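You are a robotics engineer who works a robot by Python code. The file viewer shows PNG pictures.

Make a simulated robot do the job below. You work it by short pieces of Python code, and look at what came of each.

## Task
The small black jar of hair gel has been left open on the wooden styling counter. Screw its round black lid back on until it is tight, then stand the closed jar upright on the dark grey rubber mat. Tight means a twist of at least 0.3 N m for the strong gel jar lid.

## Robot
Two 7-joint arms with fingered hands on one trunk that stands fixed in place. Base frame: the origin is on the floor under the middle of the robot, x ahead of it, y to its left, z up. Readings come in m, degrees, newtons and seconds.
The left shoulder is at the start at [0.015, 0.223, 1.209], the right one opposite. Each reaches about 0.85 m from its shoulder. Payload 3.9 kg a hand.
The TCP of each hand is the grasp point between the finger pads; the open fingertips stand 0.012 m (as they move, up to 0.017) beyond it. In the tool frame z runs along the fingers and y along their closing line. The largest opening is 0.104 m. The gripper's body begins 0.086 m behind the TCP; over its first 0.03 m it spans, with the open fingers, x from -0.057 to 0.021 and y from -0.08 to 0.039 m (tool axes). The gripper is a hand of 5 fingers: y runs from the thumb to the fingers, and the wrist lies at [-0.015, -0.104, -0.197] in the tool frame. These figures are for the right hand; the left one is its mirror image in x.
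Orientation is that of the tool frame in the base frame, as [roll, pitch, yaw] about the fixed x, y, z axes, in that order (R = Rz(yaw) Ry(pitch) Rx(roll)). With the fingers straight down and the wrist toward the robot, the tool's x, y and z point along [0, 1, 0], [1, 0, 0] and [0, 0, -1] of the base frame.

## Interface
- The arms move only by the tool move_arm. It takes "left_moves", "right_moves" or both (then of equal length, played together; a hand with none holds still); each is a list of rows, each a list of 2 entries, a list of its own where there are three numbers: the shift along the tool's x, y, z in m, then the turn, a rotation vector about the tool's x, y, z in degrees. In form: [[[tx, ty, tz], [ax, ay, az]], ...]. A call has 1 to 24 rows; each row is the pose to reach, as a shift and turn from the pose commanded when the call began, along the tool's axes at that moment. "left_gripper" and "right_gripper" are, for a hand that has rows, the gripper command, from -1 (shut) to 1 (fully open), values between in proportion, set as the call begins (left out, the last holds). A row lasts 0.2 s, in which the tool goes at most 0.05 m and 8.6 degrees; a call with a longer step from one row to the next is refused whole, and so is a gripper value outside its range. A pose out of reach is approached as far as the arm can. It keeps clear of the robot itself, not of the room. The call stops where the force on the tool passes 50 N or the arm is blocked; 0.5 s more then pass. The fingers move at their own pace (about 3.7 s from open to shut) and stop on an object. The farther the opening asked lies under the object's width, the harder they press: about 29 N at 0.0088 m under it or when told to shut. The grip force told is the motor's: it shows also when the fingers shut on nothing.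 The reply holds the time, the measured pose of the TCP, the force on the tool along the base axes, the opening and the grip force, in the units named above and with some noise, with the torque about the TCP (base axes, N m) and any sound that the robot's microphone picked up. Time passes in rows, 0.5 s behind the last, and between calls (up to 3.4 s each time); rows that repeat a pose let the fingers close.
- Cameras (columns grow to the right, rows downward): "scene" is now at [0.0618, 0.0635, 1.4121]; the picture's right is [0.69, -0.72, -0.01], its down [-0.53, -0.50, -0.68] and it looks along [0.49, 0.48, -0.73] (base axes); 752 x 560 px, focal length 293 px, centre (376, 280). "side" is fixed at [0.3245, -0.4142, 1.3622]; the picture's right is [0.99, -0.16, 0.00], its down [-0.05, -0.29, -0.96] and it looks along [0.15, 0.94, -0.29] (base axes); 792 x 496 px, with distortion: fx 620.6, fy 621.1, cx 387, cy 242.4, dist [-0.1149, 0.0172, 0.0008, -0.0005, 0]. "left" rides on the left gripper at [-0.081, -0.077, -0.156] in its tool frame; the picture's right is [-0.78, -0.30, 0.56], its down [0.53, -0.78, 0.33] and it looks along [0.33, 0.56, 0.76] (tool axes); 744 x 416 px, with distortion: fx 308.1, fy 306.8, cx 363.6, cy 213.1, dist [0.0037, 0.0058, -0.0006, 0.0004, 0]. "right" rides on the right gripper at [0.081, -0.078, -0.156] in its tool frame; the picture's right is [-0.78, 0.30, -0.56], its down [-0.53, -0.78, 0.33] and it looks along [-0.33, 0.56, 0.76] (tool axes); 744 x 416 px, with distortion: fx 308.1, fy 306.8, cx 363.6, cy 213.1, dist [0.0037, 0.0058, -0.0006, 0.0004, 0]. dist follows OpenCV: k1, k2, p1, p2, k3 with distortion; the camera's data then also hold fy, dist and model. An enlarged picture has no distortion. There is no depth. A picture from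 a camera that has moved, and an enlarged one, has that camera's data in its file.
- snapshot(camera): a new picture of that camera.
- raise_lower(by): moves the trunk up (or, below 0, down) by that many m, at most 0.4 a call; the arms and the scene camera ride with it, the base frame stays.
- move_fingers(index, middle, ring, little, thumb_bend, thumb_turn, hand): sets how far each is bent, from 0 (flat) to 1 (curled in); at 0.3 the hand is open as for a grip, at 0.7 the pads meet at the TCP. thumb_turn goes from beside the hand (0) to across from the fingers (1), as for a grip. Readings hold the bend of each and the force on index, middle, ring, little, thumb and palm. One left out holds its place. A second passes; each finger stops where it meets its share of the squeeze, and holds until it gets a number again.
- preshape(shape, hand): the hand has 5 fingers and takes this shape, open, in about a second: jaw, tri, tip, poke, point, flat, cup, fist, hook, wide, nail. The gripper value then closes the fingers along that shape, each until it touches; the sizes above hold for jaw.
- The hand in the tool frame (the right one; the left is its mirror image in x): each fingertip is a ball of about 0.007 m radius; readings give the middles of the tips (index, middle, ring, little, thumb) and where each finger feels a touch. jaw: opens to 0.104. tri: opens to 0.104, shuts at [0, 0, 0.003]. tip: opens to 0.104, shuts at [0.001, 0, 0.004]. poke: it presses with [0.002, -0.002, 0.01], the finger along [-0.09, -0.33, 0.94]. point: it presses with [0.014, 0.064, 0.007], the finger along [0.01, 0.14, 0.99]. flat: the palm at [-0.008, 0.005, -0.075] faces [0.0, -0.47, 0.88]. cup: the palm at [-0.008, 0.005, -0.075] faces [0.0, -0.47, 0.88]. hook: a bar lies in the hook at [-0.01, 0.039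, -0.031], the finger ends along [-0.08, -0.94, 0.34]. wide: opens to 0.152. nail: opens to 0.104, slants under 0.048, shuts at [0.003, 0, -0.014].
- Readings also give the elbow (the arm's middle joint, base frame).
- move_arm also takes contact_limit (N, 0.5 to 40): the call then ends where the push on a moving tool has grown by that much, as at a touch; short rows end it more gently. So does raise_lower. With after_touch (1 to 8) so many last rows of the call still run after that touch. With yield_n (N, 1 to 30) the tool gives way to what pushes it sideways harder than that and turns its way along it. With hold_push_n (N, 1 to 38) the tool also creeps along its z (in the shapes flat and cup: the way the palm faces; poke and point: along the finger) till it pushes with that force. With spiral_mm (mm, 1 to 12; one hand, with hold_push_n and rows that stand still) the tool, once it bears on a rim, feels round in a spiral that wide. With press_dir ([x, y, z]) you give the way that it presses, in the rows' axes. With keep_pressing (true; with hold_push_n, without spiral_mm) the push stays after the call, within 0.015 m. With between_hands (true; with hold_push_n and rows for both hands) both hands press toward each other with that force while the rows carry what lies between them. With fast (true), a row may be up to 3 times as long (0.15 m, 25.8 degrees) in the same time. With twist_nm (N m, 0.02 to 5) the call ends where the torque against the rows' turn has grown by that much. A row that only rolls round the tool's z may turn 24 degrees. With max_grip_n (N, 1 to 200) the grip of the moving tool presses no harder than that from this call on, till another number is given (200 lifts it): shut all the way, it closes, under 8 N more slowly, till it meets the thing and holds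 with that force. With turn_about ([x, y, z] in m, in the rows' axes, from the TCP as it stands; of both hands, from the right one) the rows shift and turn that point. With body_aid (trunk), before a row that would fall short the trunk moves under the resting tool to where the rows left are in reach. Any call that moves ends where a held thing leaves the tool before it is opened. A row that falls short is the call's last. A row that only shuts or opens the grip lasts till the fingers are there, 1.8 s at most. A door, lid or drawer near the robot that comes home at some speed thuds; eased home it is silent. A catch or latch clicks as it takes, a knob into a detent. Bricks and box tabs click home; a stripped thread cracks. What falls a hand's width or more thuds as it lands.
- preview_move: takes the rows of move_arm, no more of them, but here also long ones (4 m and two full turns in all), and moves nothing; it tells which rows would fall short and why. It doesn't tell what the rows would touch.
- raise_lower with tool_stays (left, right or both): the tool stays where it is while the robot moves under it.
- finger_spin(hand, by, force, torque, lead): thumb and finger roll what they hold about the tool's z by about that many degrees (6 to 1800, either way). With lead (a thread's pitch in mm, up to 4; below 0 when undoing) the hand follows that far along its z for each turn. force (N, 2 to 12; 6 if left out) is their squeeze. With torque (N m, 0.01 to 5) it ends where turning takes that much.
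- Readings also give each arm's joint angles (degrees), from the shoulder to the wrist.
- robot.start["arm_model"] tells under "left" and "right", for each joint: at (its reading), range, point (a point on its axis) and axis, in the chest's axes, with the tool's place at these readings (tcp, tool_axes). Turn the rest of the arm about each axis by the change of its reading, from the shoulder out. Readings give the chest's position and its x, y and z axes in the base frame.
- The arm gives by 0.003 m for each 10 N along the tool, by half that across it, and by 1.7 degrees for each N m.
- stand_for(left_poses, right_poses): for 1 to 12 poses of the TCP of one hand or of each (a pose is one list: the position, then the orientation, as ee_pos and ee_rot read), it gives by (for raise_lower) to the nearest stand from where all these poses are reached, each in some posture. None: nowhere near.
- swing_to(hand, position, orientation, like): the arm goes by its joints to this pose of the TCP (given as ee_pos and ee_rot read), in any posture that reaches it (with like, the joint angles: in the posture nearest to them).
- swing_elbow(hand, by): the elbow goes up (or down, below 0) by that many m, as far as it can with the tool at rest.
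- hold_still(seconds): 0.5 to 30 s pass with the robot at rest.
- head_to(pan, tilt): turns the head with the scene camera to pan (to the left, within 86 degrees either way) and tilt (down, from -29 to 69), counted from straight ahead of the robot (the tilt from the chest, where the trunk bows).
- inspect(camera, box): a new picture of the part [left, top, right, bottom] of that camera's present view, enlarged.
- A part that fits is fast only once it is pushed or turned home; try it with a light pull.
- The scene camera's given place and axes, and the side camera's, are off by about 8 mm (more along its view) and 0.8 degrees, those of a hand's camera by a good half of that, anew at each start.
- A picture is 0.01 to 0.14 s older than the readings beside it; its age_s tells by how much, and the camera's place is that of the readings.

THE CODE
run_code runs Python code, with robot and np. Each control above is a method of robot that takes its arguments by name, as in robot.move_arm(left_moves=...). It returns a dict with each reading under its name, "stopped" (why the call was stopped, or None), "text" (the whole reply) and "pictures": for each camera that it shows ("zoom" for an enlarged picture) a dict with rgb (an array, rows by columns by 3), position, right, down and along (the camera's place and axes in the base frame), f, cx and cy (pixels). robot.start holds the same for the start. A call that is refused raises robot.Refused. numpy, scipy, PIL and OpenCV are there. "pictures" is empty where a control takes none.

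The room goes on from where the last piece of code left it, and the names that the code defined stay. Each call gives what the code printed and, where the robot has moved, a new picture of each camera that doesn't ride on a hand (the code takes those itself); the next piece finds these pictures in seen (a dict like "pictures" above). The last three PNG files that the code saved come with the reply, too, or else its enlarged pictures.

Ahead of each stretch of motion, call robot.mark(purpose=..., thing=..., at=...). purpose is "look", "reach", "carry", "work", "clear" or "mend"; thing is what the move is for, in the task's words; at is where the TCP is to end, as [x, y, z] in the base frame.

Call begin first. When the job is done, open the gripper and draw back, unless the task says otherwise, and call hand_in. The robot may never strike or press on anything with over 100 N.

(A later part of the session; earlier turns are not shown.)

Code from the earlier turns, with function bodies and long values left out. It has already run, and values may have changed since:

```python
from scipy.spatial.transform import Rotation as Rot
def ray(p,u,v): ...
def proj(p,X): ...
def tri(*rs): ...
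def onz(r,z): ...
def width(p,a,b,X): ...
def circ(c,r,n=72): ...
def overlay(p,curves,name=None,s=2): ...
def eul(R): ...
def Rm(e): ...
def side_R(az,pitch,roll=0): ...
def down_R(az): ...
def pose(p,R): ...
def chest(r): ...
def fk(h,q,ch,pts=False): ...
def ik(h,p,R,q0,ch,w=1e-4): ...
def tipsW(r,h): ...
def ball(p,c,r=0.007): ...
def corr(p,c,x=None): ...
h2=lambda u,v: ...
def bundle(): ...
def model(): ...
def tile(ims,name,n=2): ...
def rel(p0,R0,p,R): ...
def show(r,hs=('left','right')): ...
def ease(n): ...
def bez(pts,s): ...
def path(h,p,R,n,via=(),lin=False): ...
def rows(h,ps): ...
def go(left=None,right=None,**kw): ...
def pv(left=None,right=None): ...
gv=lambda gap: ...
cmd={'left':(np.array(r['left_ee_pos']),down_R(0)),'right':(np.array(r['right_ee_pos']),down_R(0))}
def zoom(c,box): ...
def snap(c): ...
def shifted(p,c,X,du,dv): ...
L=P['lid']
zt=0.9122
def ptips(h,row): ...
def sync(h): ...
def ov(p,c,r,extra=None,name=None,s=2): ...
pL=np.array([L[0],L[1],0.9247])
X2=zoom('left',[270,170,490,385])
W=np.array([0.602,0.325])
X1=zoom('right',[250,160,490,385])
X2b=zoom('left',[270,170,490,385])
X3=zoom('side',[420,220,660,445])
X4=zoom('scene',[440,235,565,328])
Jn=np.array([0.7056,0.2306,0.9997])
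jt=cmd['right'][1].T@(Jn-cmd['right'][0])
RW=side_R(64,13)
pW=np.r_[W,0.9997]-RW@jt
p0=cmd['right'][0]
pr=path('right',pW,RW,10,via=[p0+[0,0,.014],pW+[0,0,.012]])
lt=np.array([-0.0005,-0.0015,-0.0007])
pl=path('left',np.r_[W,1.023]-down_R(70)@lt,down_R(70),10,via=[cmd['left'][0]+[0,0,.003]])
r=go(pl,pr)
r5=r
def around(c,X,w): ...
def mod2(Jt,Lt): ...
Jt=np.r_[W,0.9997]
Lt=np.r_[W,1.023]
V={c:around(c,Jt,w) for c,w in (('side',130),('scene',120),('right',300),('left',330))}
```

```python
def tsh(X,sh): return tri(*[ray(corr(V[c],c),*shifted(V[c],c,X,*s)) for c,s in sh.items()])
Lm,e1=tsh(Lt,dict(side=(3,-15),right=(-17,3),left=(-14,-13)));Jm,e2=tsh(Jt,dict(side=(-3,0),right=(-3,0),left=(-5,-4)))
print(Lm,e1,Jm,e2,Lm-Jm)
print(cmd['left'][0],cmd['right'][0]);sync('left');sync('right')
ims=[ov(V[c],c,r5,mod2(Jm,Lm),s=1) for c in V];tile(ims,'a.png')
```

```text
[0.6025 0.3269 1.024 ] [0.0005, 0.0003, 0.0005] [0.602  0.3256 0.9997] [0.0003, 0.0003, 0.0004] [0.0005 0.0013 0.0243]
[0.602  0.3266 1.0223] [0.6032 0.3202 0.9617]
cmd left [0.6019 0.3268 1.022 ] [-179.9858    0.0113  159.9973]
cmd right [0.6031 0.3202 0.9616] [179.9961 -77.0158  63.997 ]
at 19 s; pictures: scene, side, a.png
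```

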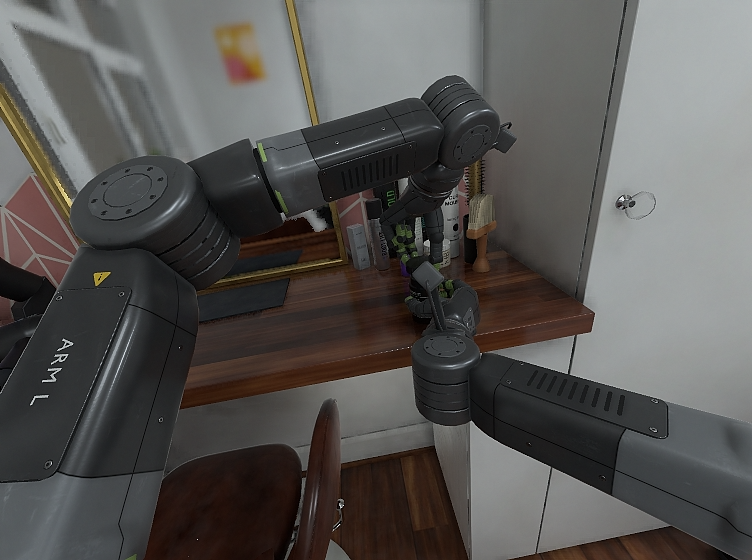

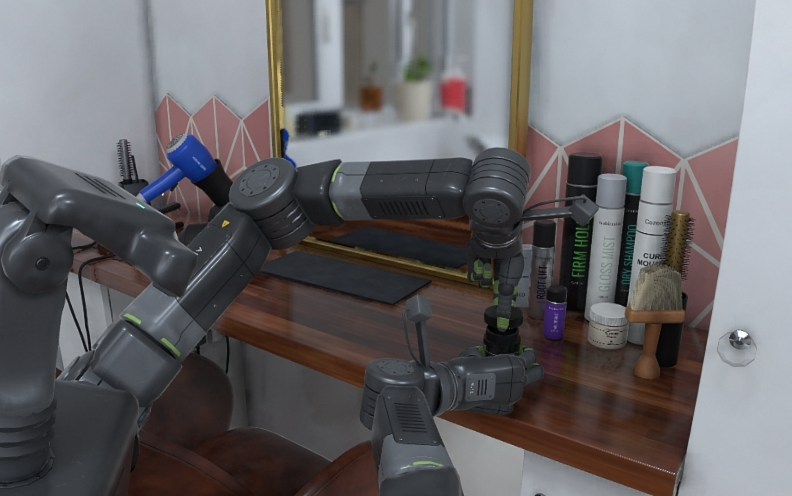

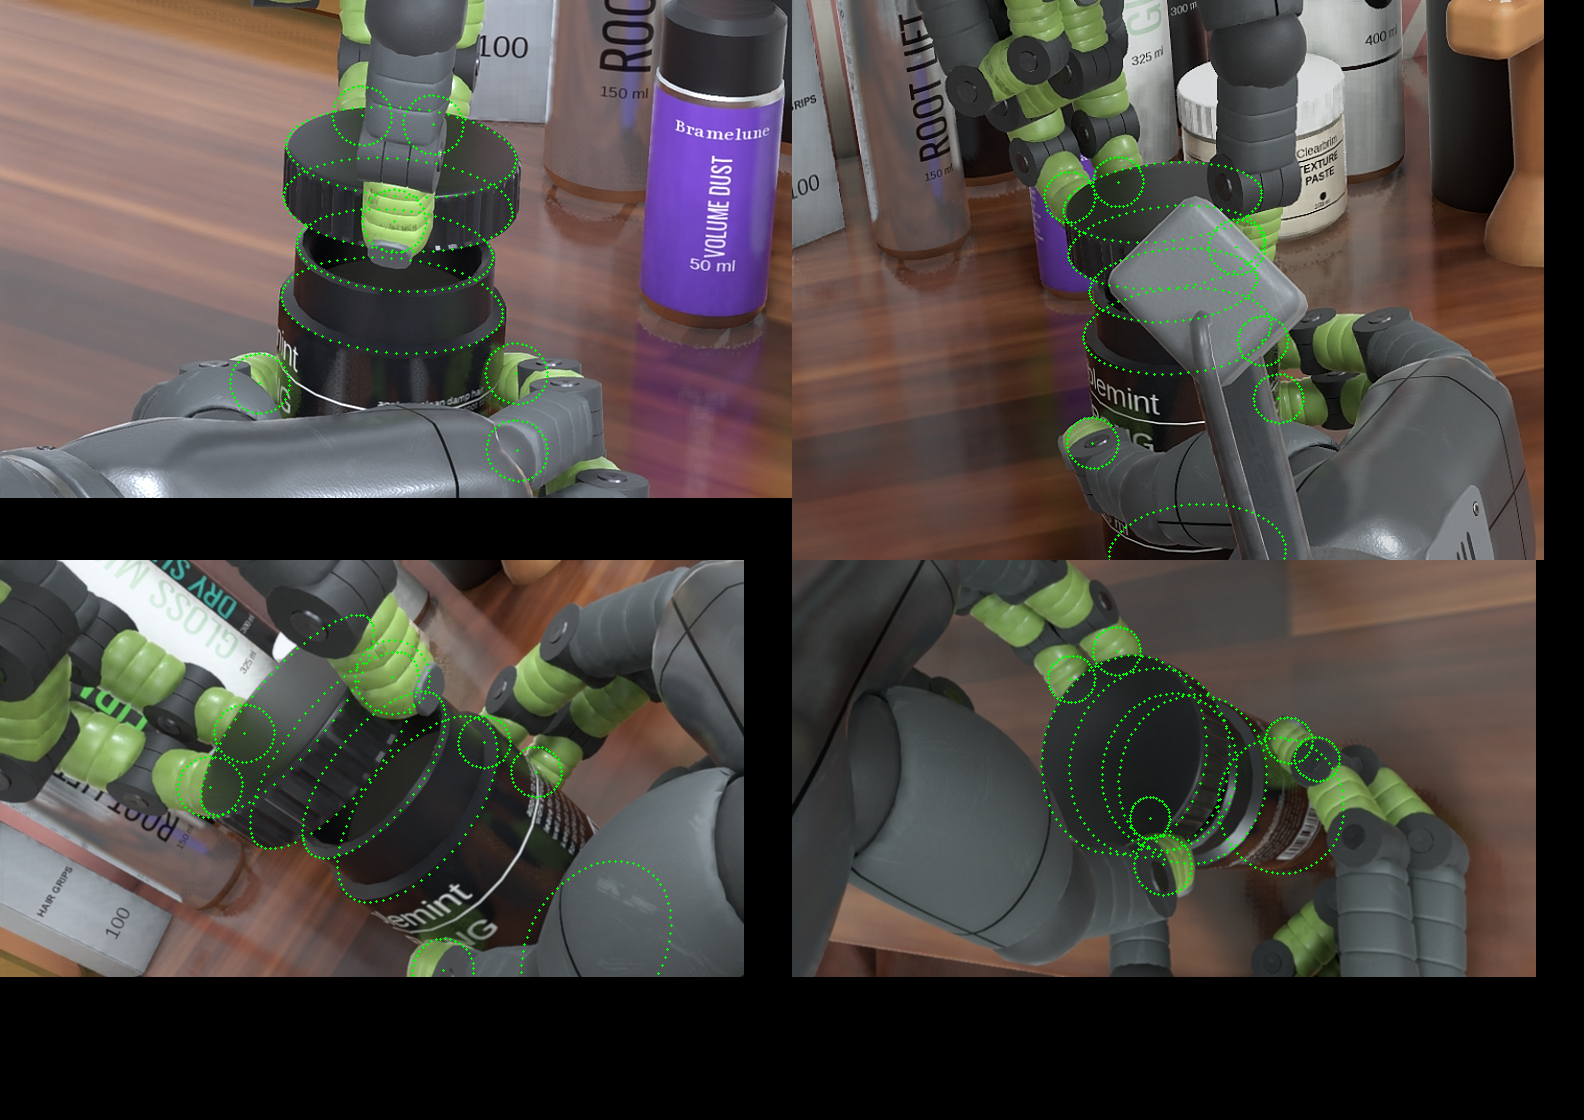

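```python
xy=cmd['left'][0][:2]-np.array([0.0004,0.0010])
zs=[1.018,1.014,1.011,1.0085,1.0065,1.005,1.0035,1.002,1.0005,0.999]
pl=[(np.r_[xy,z],down_R(70)) for z in zs]
pr=[(cmd['right'][0]-[0,0,0.0007],cmd['right'][1])]*len(zs)
robot.mark(purpose='carry',thing='round black lid',at=[float(xy[0]),float(xy[1]),1.003])
r=go(pl,pr,contact_limit=5);show(r);r6=r
sync('left');sync('right')
V={c:around(c,Jt,w) for c,w in (('side',130),('scene',120),('right',300),('left',330))}
Lt=np.r_[Jm[:2],r['left_ee_pos'][2]+.0006]
tile([ov(V[c],c,r,mod2(Jm,Lt),s=1) for c in V],'a.png');tile([V[c]['rgb'] for c in V],'b.png')
```

```text
t 20.7 stopped: stopped in row 6 (left hand): the force on the tool changed by as much as was asked; the commanded pose now lies on the row's line, as far along as the tool got
left
  ee_pos=[0.6021, 0.3254, 1.0098]
  ee_rot=[-179.6, 0.0, 160.0]
  contact_force=[0.6, 0.4, -0.2]
  moment=[-0.02, 0.03, -0.02]
  finger_gap=0.0406
  grip_force=20.3
  finger forces=[10.6, 10.5, 0.0, 0.0, 20.2, 0.1]
  joint angles=[-32.3, 145.9, 59.6, 77.8, 87.8, -102.9, 99.7]
  elbow=[0.2915, 0.394, 1.173]
right
  ee_pos=[0.6031, 0.3213, 0.9612]
  ee_rot=[179.0, -76.9, 64.9]
  contact_force=[-0.2, -0.8, 0.6]
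  moment=[-0.01, -0.01, -0.02]
  finger_gap=0.0422
  grip_force=20.0
  finger forces=[8.8, 10.8, 0.1, 0.0, 18.6, 0.1]
  joint angles=[109.9, -16.4, -95.5, 72.2, -164.4, 61.3, -7.7]
  elbow=[0.3857, -0.1142, 1.0179]
{"left joints allow a turn about the tool's z of": [160.0, -10.0], "right joints allow a turn about the tool's z of": [100.0, -10.0], 'trunk travel left (down, up)': [-0.123, 0.268], 'chest position': [0.0471, 0.0022, 0.9981], 'chest axes': [[0.9668, -0.0006, -0.2556], [0.0, 1.0, -0.0023], [0.2556, 0.0022, 0.9668]], 'head pan, tilt': [40.1, 14.0], 'stopped in row 6 (left hand)': "the force on the tool changed by as much as was asked; the commanded pose now lies on the row's line, as far along as the tool got"}
cmd left [0.6015 0.3258 1.011 ] [180.       0.     159.9973]
cmd right [0.6029 0.3201 0.9616] [178.6582 -77.1172  65.2919]
at 21 s; pictures: scene, side, a.png, b.png
```

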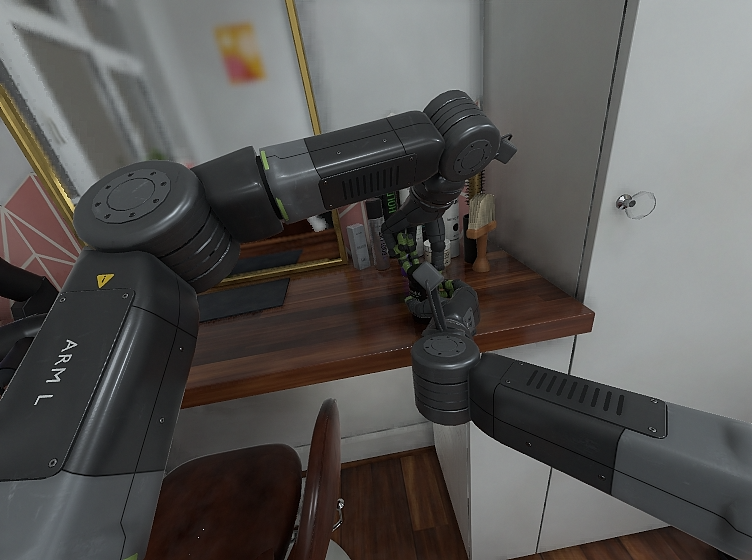

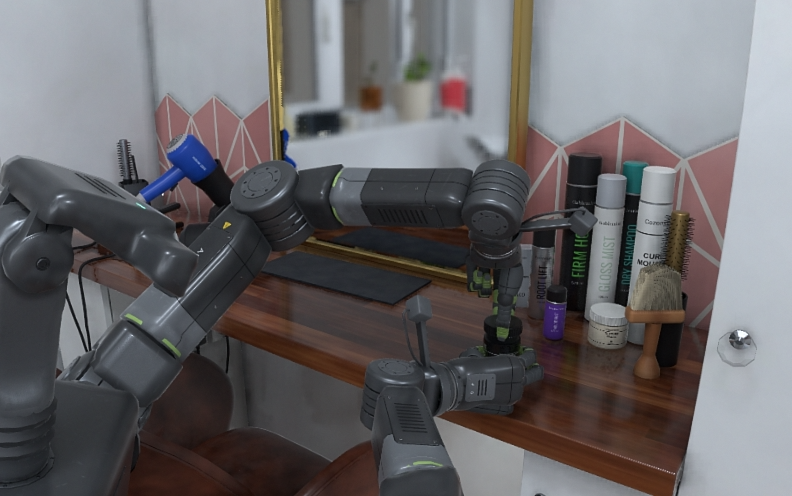

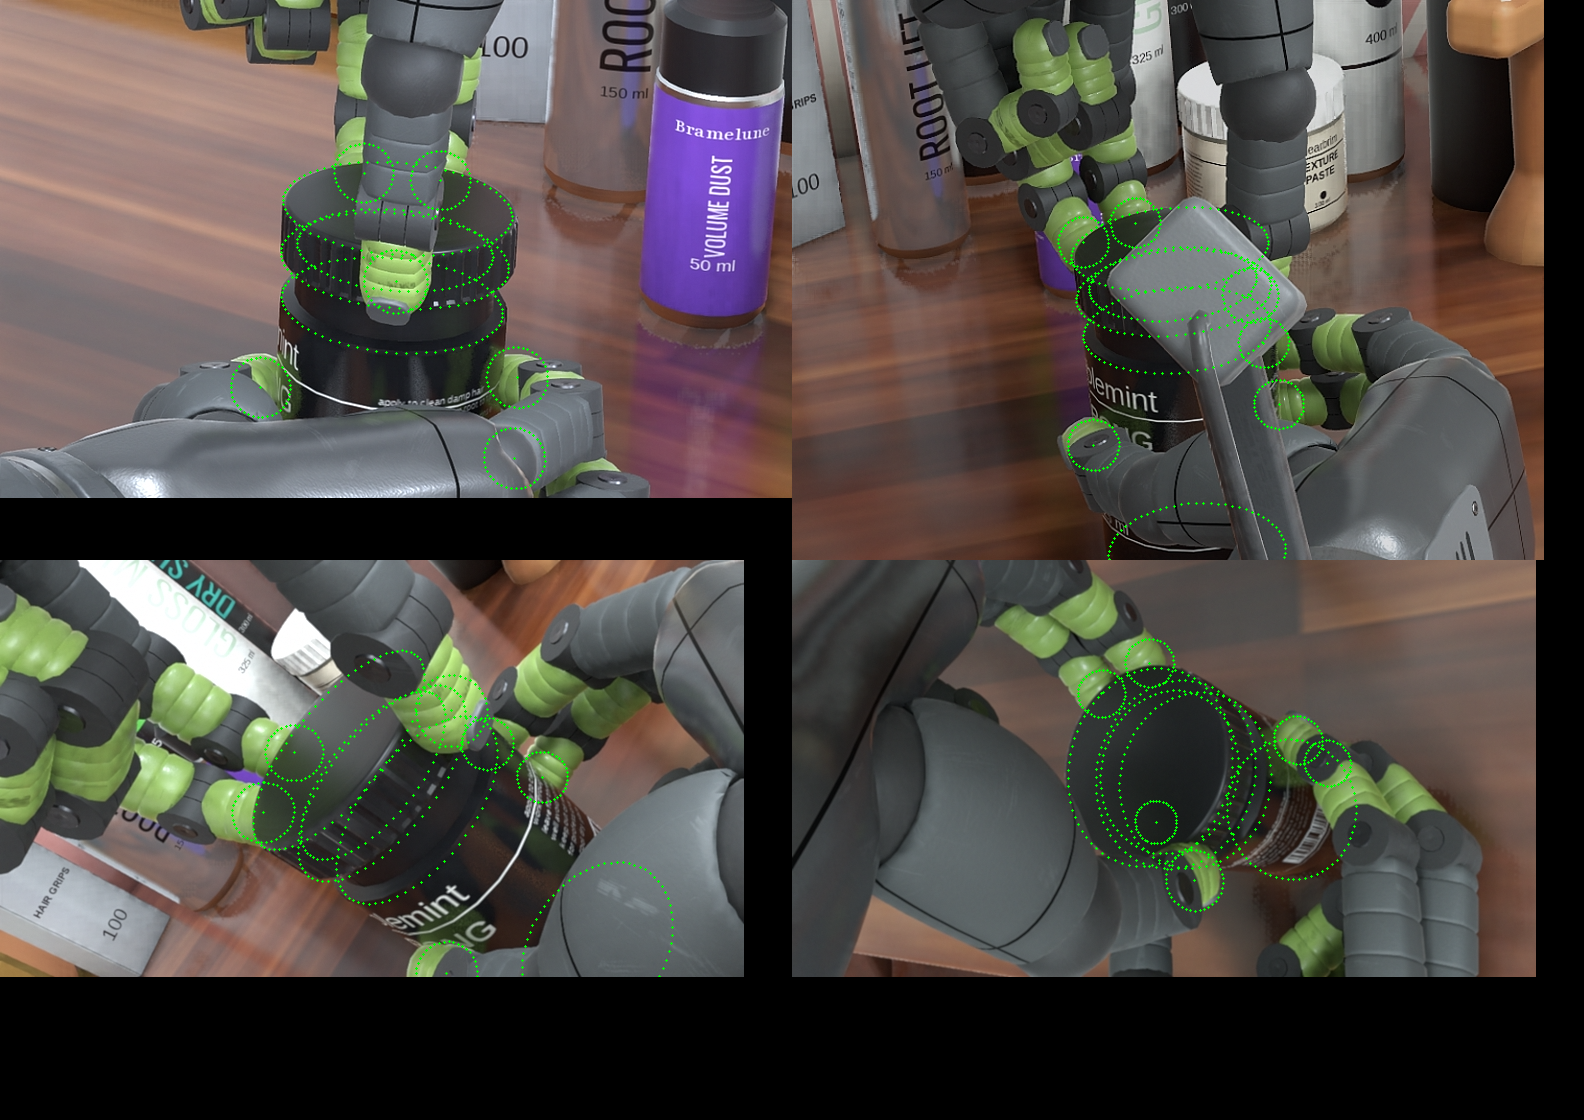

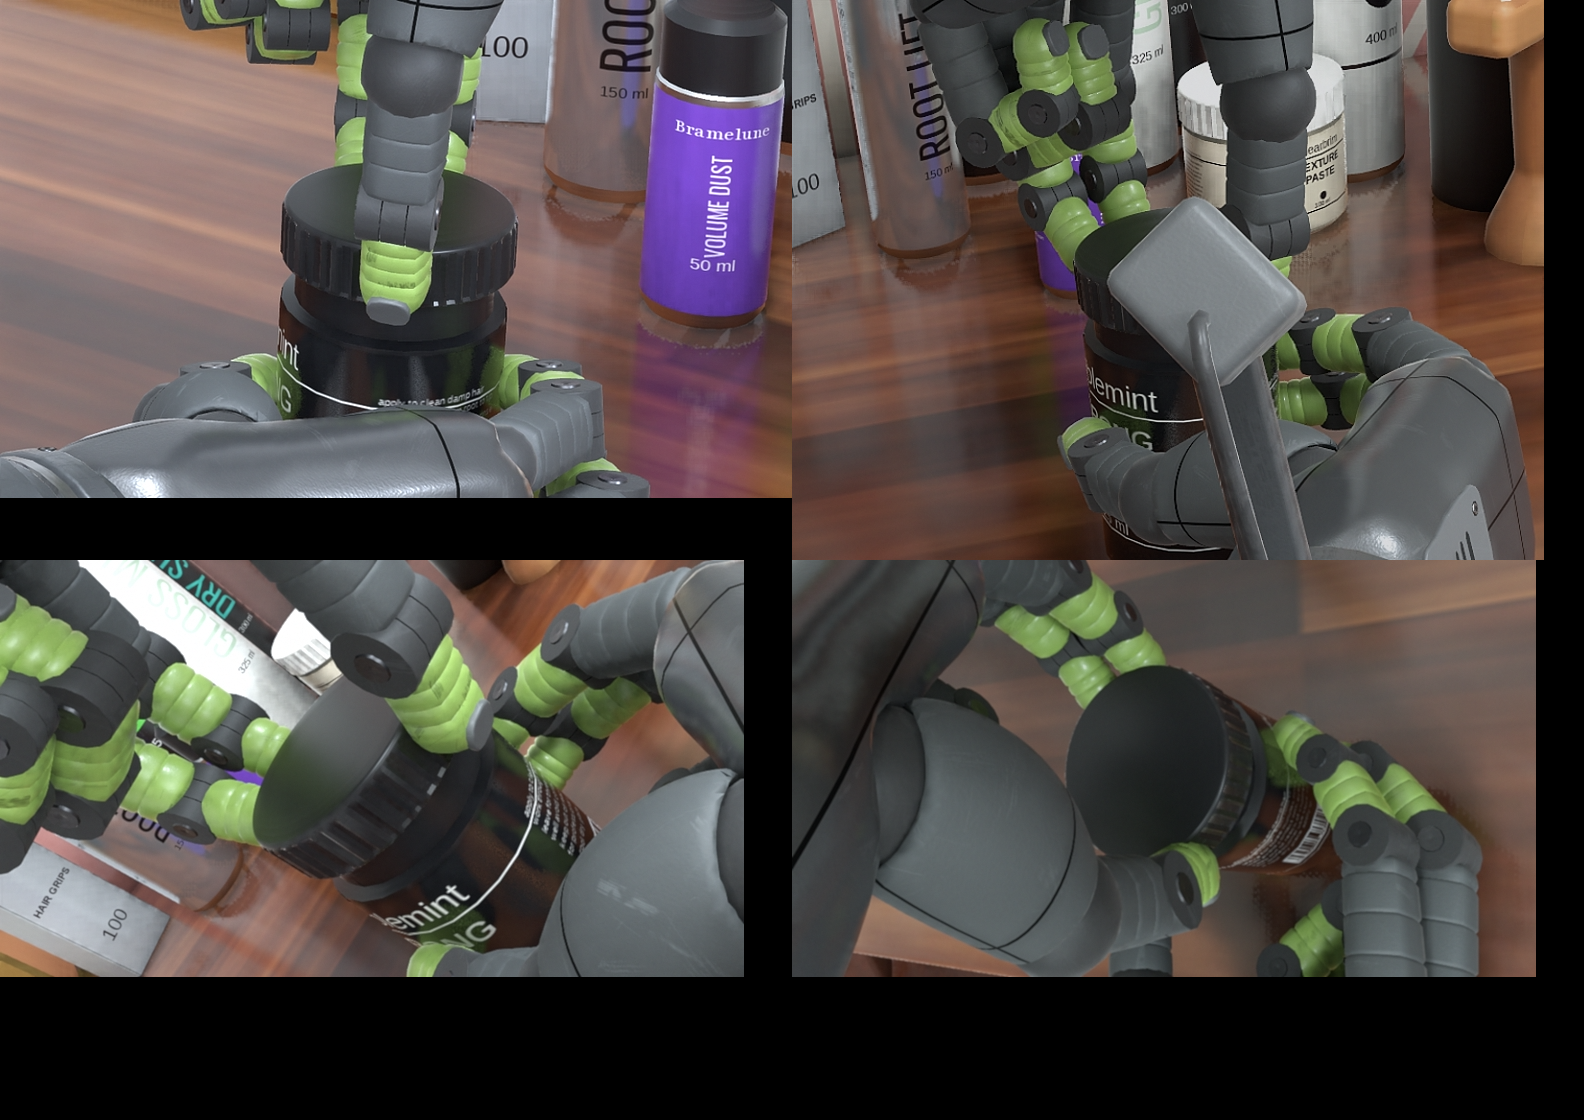

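```python
lc=np.array([-0.0007,-0.0012,0])
def turn_rows(angles):
    p0,R0=cmd['left'];c=p0+R0@lc;out=[]
    for a in angles:
        R=R0@Rot.from_euler('z',a,degrees=True).as_matrix();out.append((c-R@lc,R))
    return out
pl=turn_rows([3,9,18,30,43,56,69,82,95,108,121,134,146,155,160])
pv(pl)
robot.mark(purpose='work',thing='round black lid',at=[0.602,0.3255,1.007])
r=go(pl,hold_push_n=4,twist_nm=0.25);show(r);r7=r
sync('left')
def look4(r,name='b.png'):
    global V
    V={c:around(c,Jt,w) for c,w in (('side',130),('scene',120),('right',300),('left',330))}
    tile([V[c]['rgb'] for c in V],name)
look4(r)
Lt=np.r_[Jm[:2],r['left_ee_pos'][2]+.0006]
ov(V['side'],'side',r,mod2(Jm,Lt),'a.png');
```

```text
every row is in reach
left fingertips at the last pose, as now bent (base frame): [[0.595, 0.295, 1.007], [0.611, 0.295, 1.007], [0.628, 0.328, 1.077], [0.64, 0.328, 1.082], [0.603, 0.355, 1.008]]
t 24.1 stopped: None
left
  ee_pos=[0.6028, 0.3231, 1.0024]
  ee_rot=[179.6, -0.5, 0.2]
  contact_force=[-1.1, 0.4, 4.8]
  moment=[-0.02, 0.02, 0.08]
  finger_gap=0.0407
  grip_force=19.7
  finger forces=[10.9, 10.6, 0.0, 0.1, 20.6, 0.0]
  joint angles=[-50.9, 141.5, 82.1, 39.7, 135.1, -104.2, -77.6]
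  elbow=[0.3316, 0.4112, 1.099]
right
  ee_pos=[0.6032, 0.321, 0.961]
  ee_rot=[179.0, -77.0, 65.0]
  contact_force=[1.5, 1.2, -2.9]
  moment=[-0.02, 0.05, -0.04]
  finger_gap=0.0411
  grip_force=20.4
  finger forces=[8.3, 10.9, 0.0, 0.0, 16.6, 0.0]
  joint angles=[109.9, -16.4, -95.5, 72.2, -164.4, 61.5, -7.7]
  elbow=[0.3857, -0.1142, 1.0179]
{"left joints allow a turn about the tool's z of": [0.0, -170.0], 'trunk travel left (down, up)': [-0.123, 0.268], 'chest position': [0.047, 0.0022, 0.9982], 'chest axes': [[0.9668, -0.0005, -0.2554], [-0.0001, 1.0, -0.0023], [0.2554, 0.0023, 0.9668]], 'head pan, tilt': [40.1, 14.0]}
cmd left [0.603 0.323 0.999] [179.9714   0.       0.    ]
at 24 s; pictures: scene, side, b.png, a.png
```

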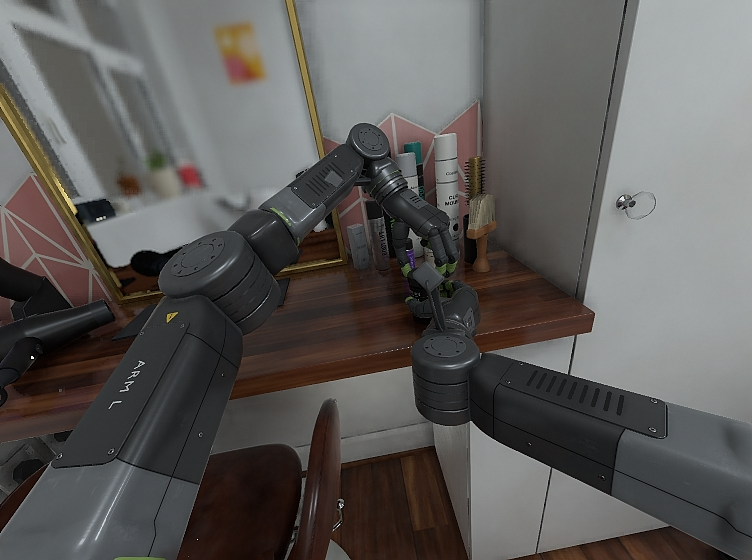

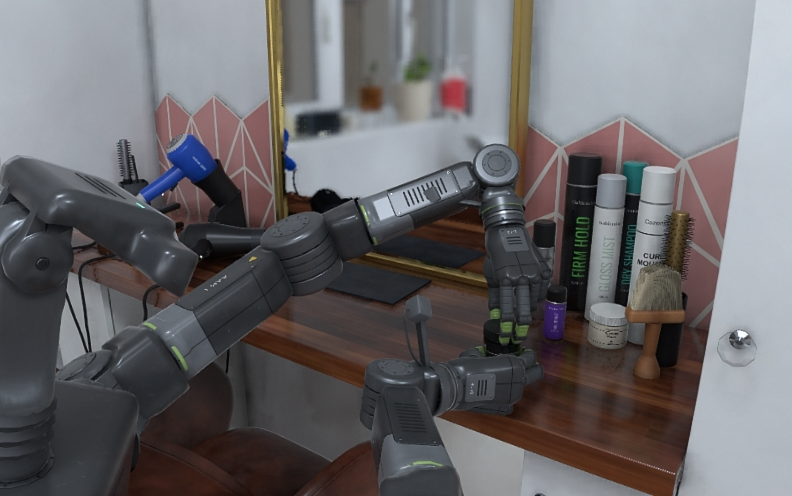

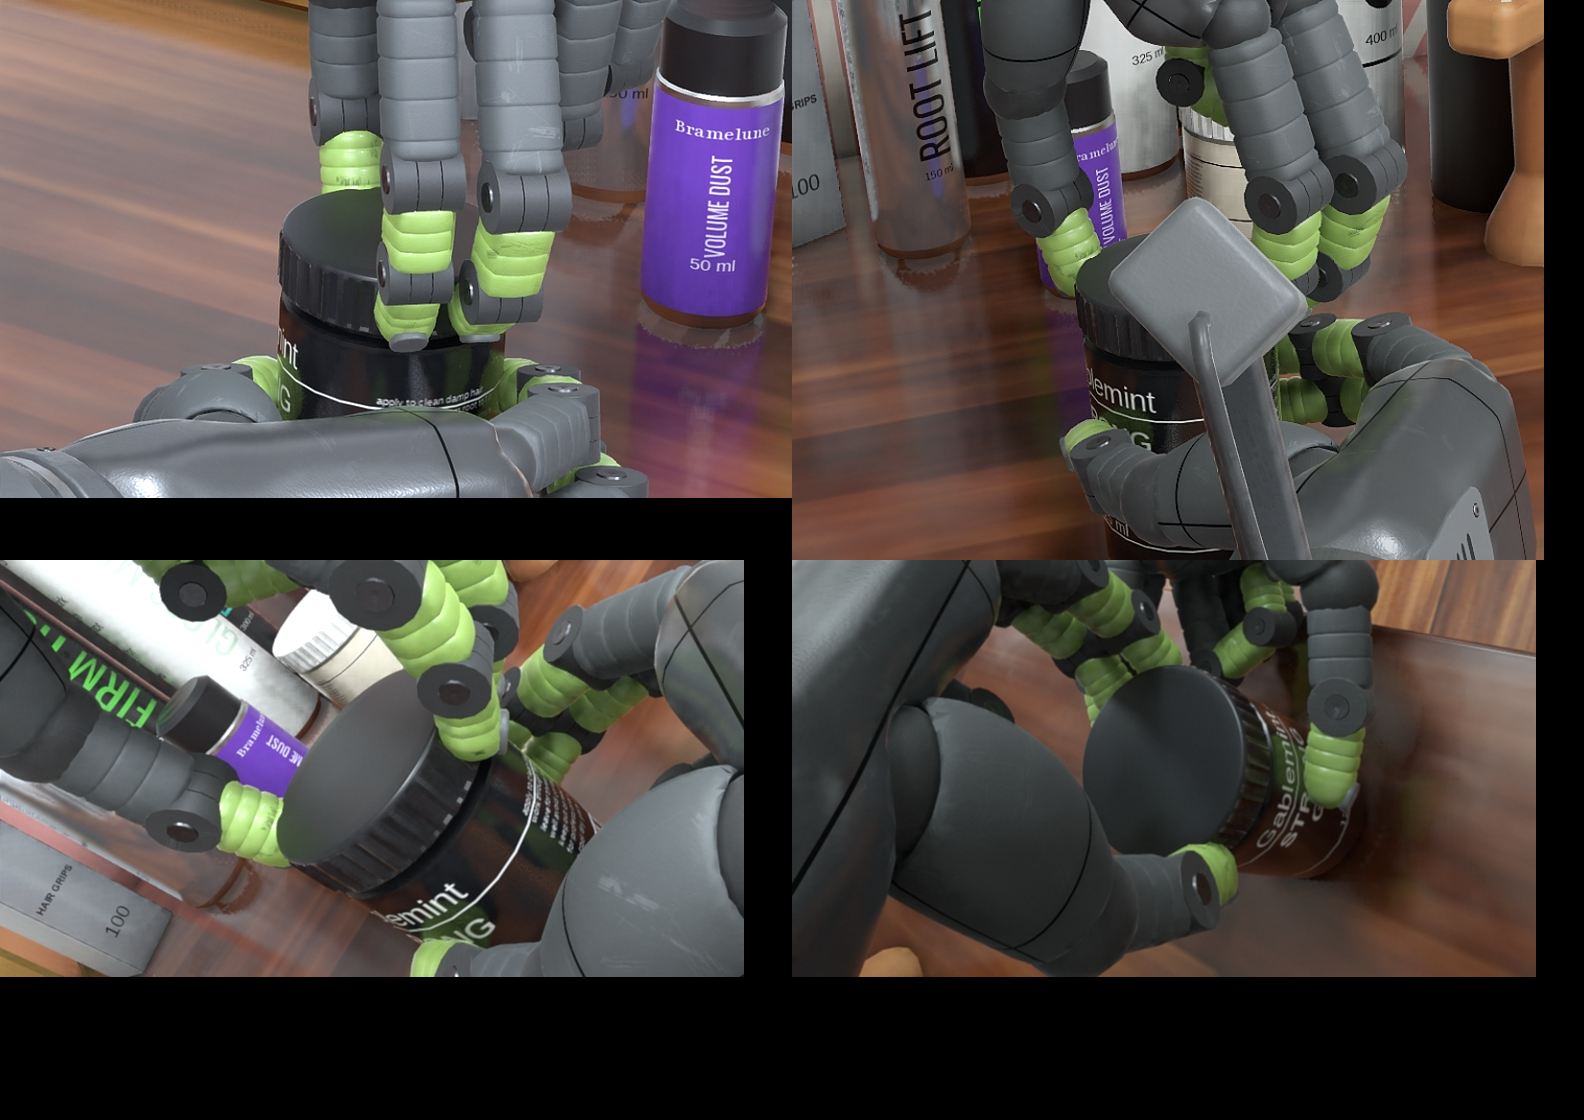

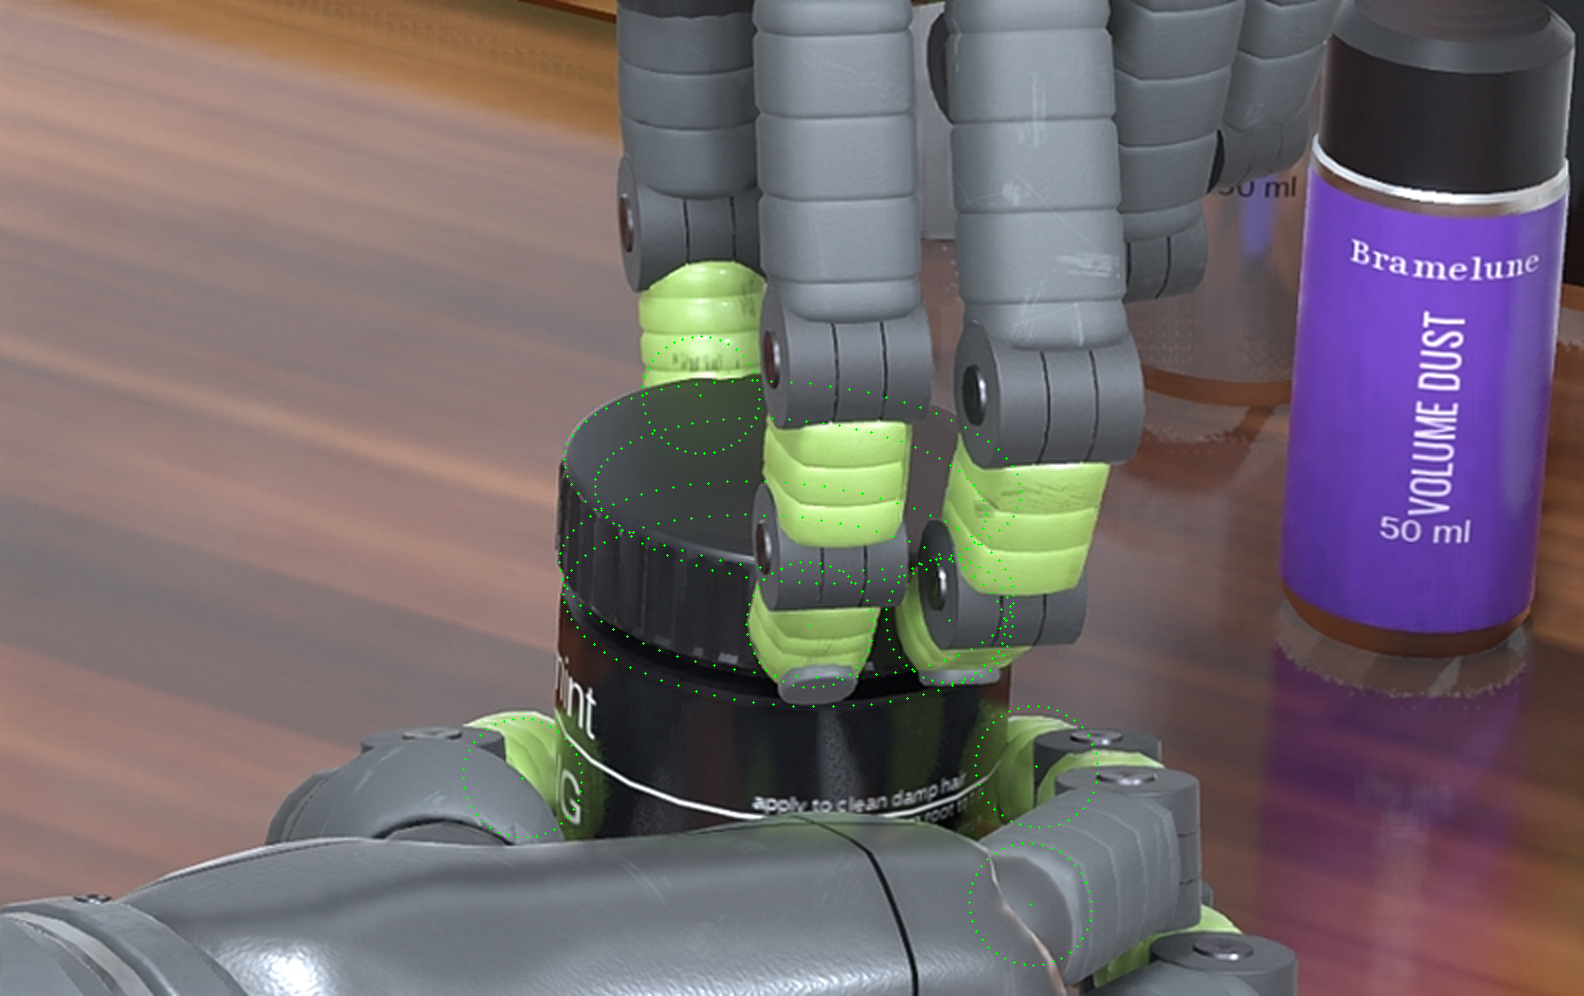

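```python
C=np.array([0.6019,0.3248])
def lidpose(az,z):
    R=down_R(az);return (np.r_[C,z]-R@lc,R)
robot.mark(purpose='work',thing='round black lid',at=[0.602,0.3255,1.002])
p0,R0=cmd['left']
pl=[(p0+[0,0,d],R0) for d in (0.001,0.0015,0.002,0.003)]+[lidpose(a,z) for a,z in zip((-84,-70,-50,-28,-6,16,38,56,66,70),(1.004,1.006,1.007,1.007,1.007,1.007,1.006,1.004,1.003,1.0022))]
pv(pl)
try:
    r=go(pl,left_gripper=gv(0.066))
    show(r);print(r['left_fingertips']);look4(r)
except robot.Refused as e: print('refused',e)
```

```text
every row is in reach
left fingertips at the last pose, as now bent (base frame): [[0.619, 0.349, 0.999], [0.603, 0.354, 0.999], [0.576, 0.33, 1.069], [0.565, 0.334, 1.074], [0.591, 0.295, 1.0]]
refused row 6 steps farther than a row can; nothing moved
at 24 s; pictures: scene, side
```

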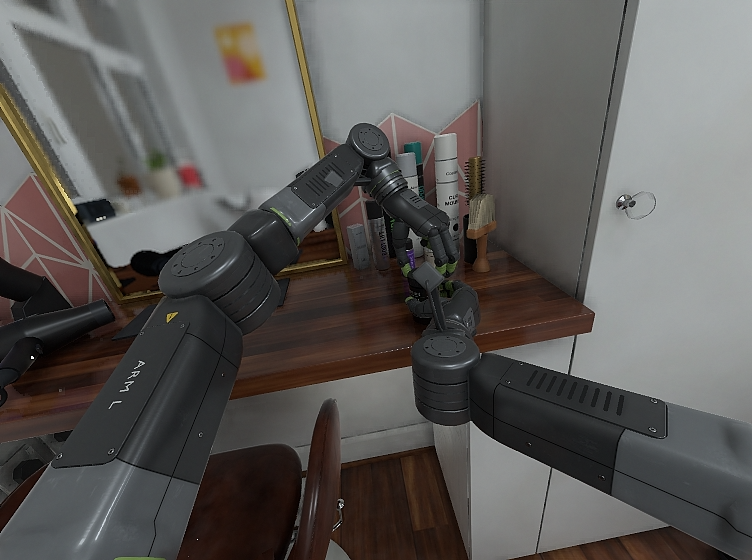

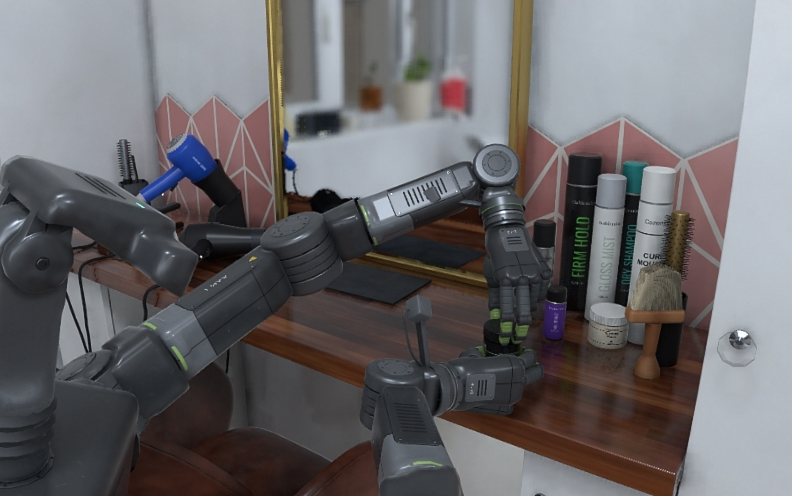

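```python
pm=np.r_[C,1.006]
pl=[(p0+[0,0,d],R0) for d in (0.001,0.0015,0.002,0.004)]+[(pm,down_R(a)) for a in (-83,-69,-49,-27,-5,17,38,54,62)]+[lidpose(68,1.0035),lidpose(70,1.0022)]
r=go(pl,left_gripper=gv(0.066))
show(r);print(r['left_fingertips']);look4(r)
Lt=np.r_[Jm[:2],1.003]
ov(V['side'],'side',r,mod2(Jm,Lt),'a.png');ov(V['right'],'right',r,mod2(Jm,Lt),'c.png');
```

```text
t 29.5 stopped: None
left
  ee_pos=[0.5996, 0.3265, 1.0033]
  ee_rot=[179.8, 0.0, 159.9]
  contact_force=[0.8, -0.4, 0.0]
  moment=[-0.03, -0.03, 0.01]
  finger_gap=0.0661
  grip_force=0.1
  finger forces=[0.0, 0.1, 0.1, 0.0, 0.0, 0.0]
  joint angles=[-31.0, 146.5, 55.9, 79.0, 89.5, -100.6, 100.9]
  elbow=[0.2909, 0.3908, 1.1804]
right
  ee_pos=[0.6028, 0.3206, 0.9612]
  ee_rot=[178.9, -77.0, 65.1]
  contact_force=[-0.2, 0.4, 0.6]
  moment=[-0.06, 0.01, 0.01]
  finger_gap=0.0416
  grip_force=20.3
  finger forces=[8.5, 10.7, 0.0, 0.1, 17.6, 0.0]
  joint angles=[109.8, -16.3, -95.6, 72.2, -164.5, 61.3, -7.6]
  elbow=[0.3857, -0.1142, 1.0179]
{"left joints allow a turn about the tool's z of": [160.0, -10.0], 'trunk travel left (down, up)': [-0.123, 0.268], 'chest position': [0.0458, 0.0023, 1.0007], 'chest axes': [[0.9672, -0.0006, -0.2538], [0.0, 1.0, -0.0023], [0.2538, 0.0022, 0.9672]], 'head pan, tilt': [40.1, 14.0]}
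[[-0.0085, 0.0393, 0.0036], [0.009, 0.0403, 0.0042], [0.0252, -0.007, -0.0555], [0.037, -0.0083, -0.062], [0.0, -0.0413, 0.0024]]
at 30 s; pictures: scene, side, b.png, a.png, c.png
```

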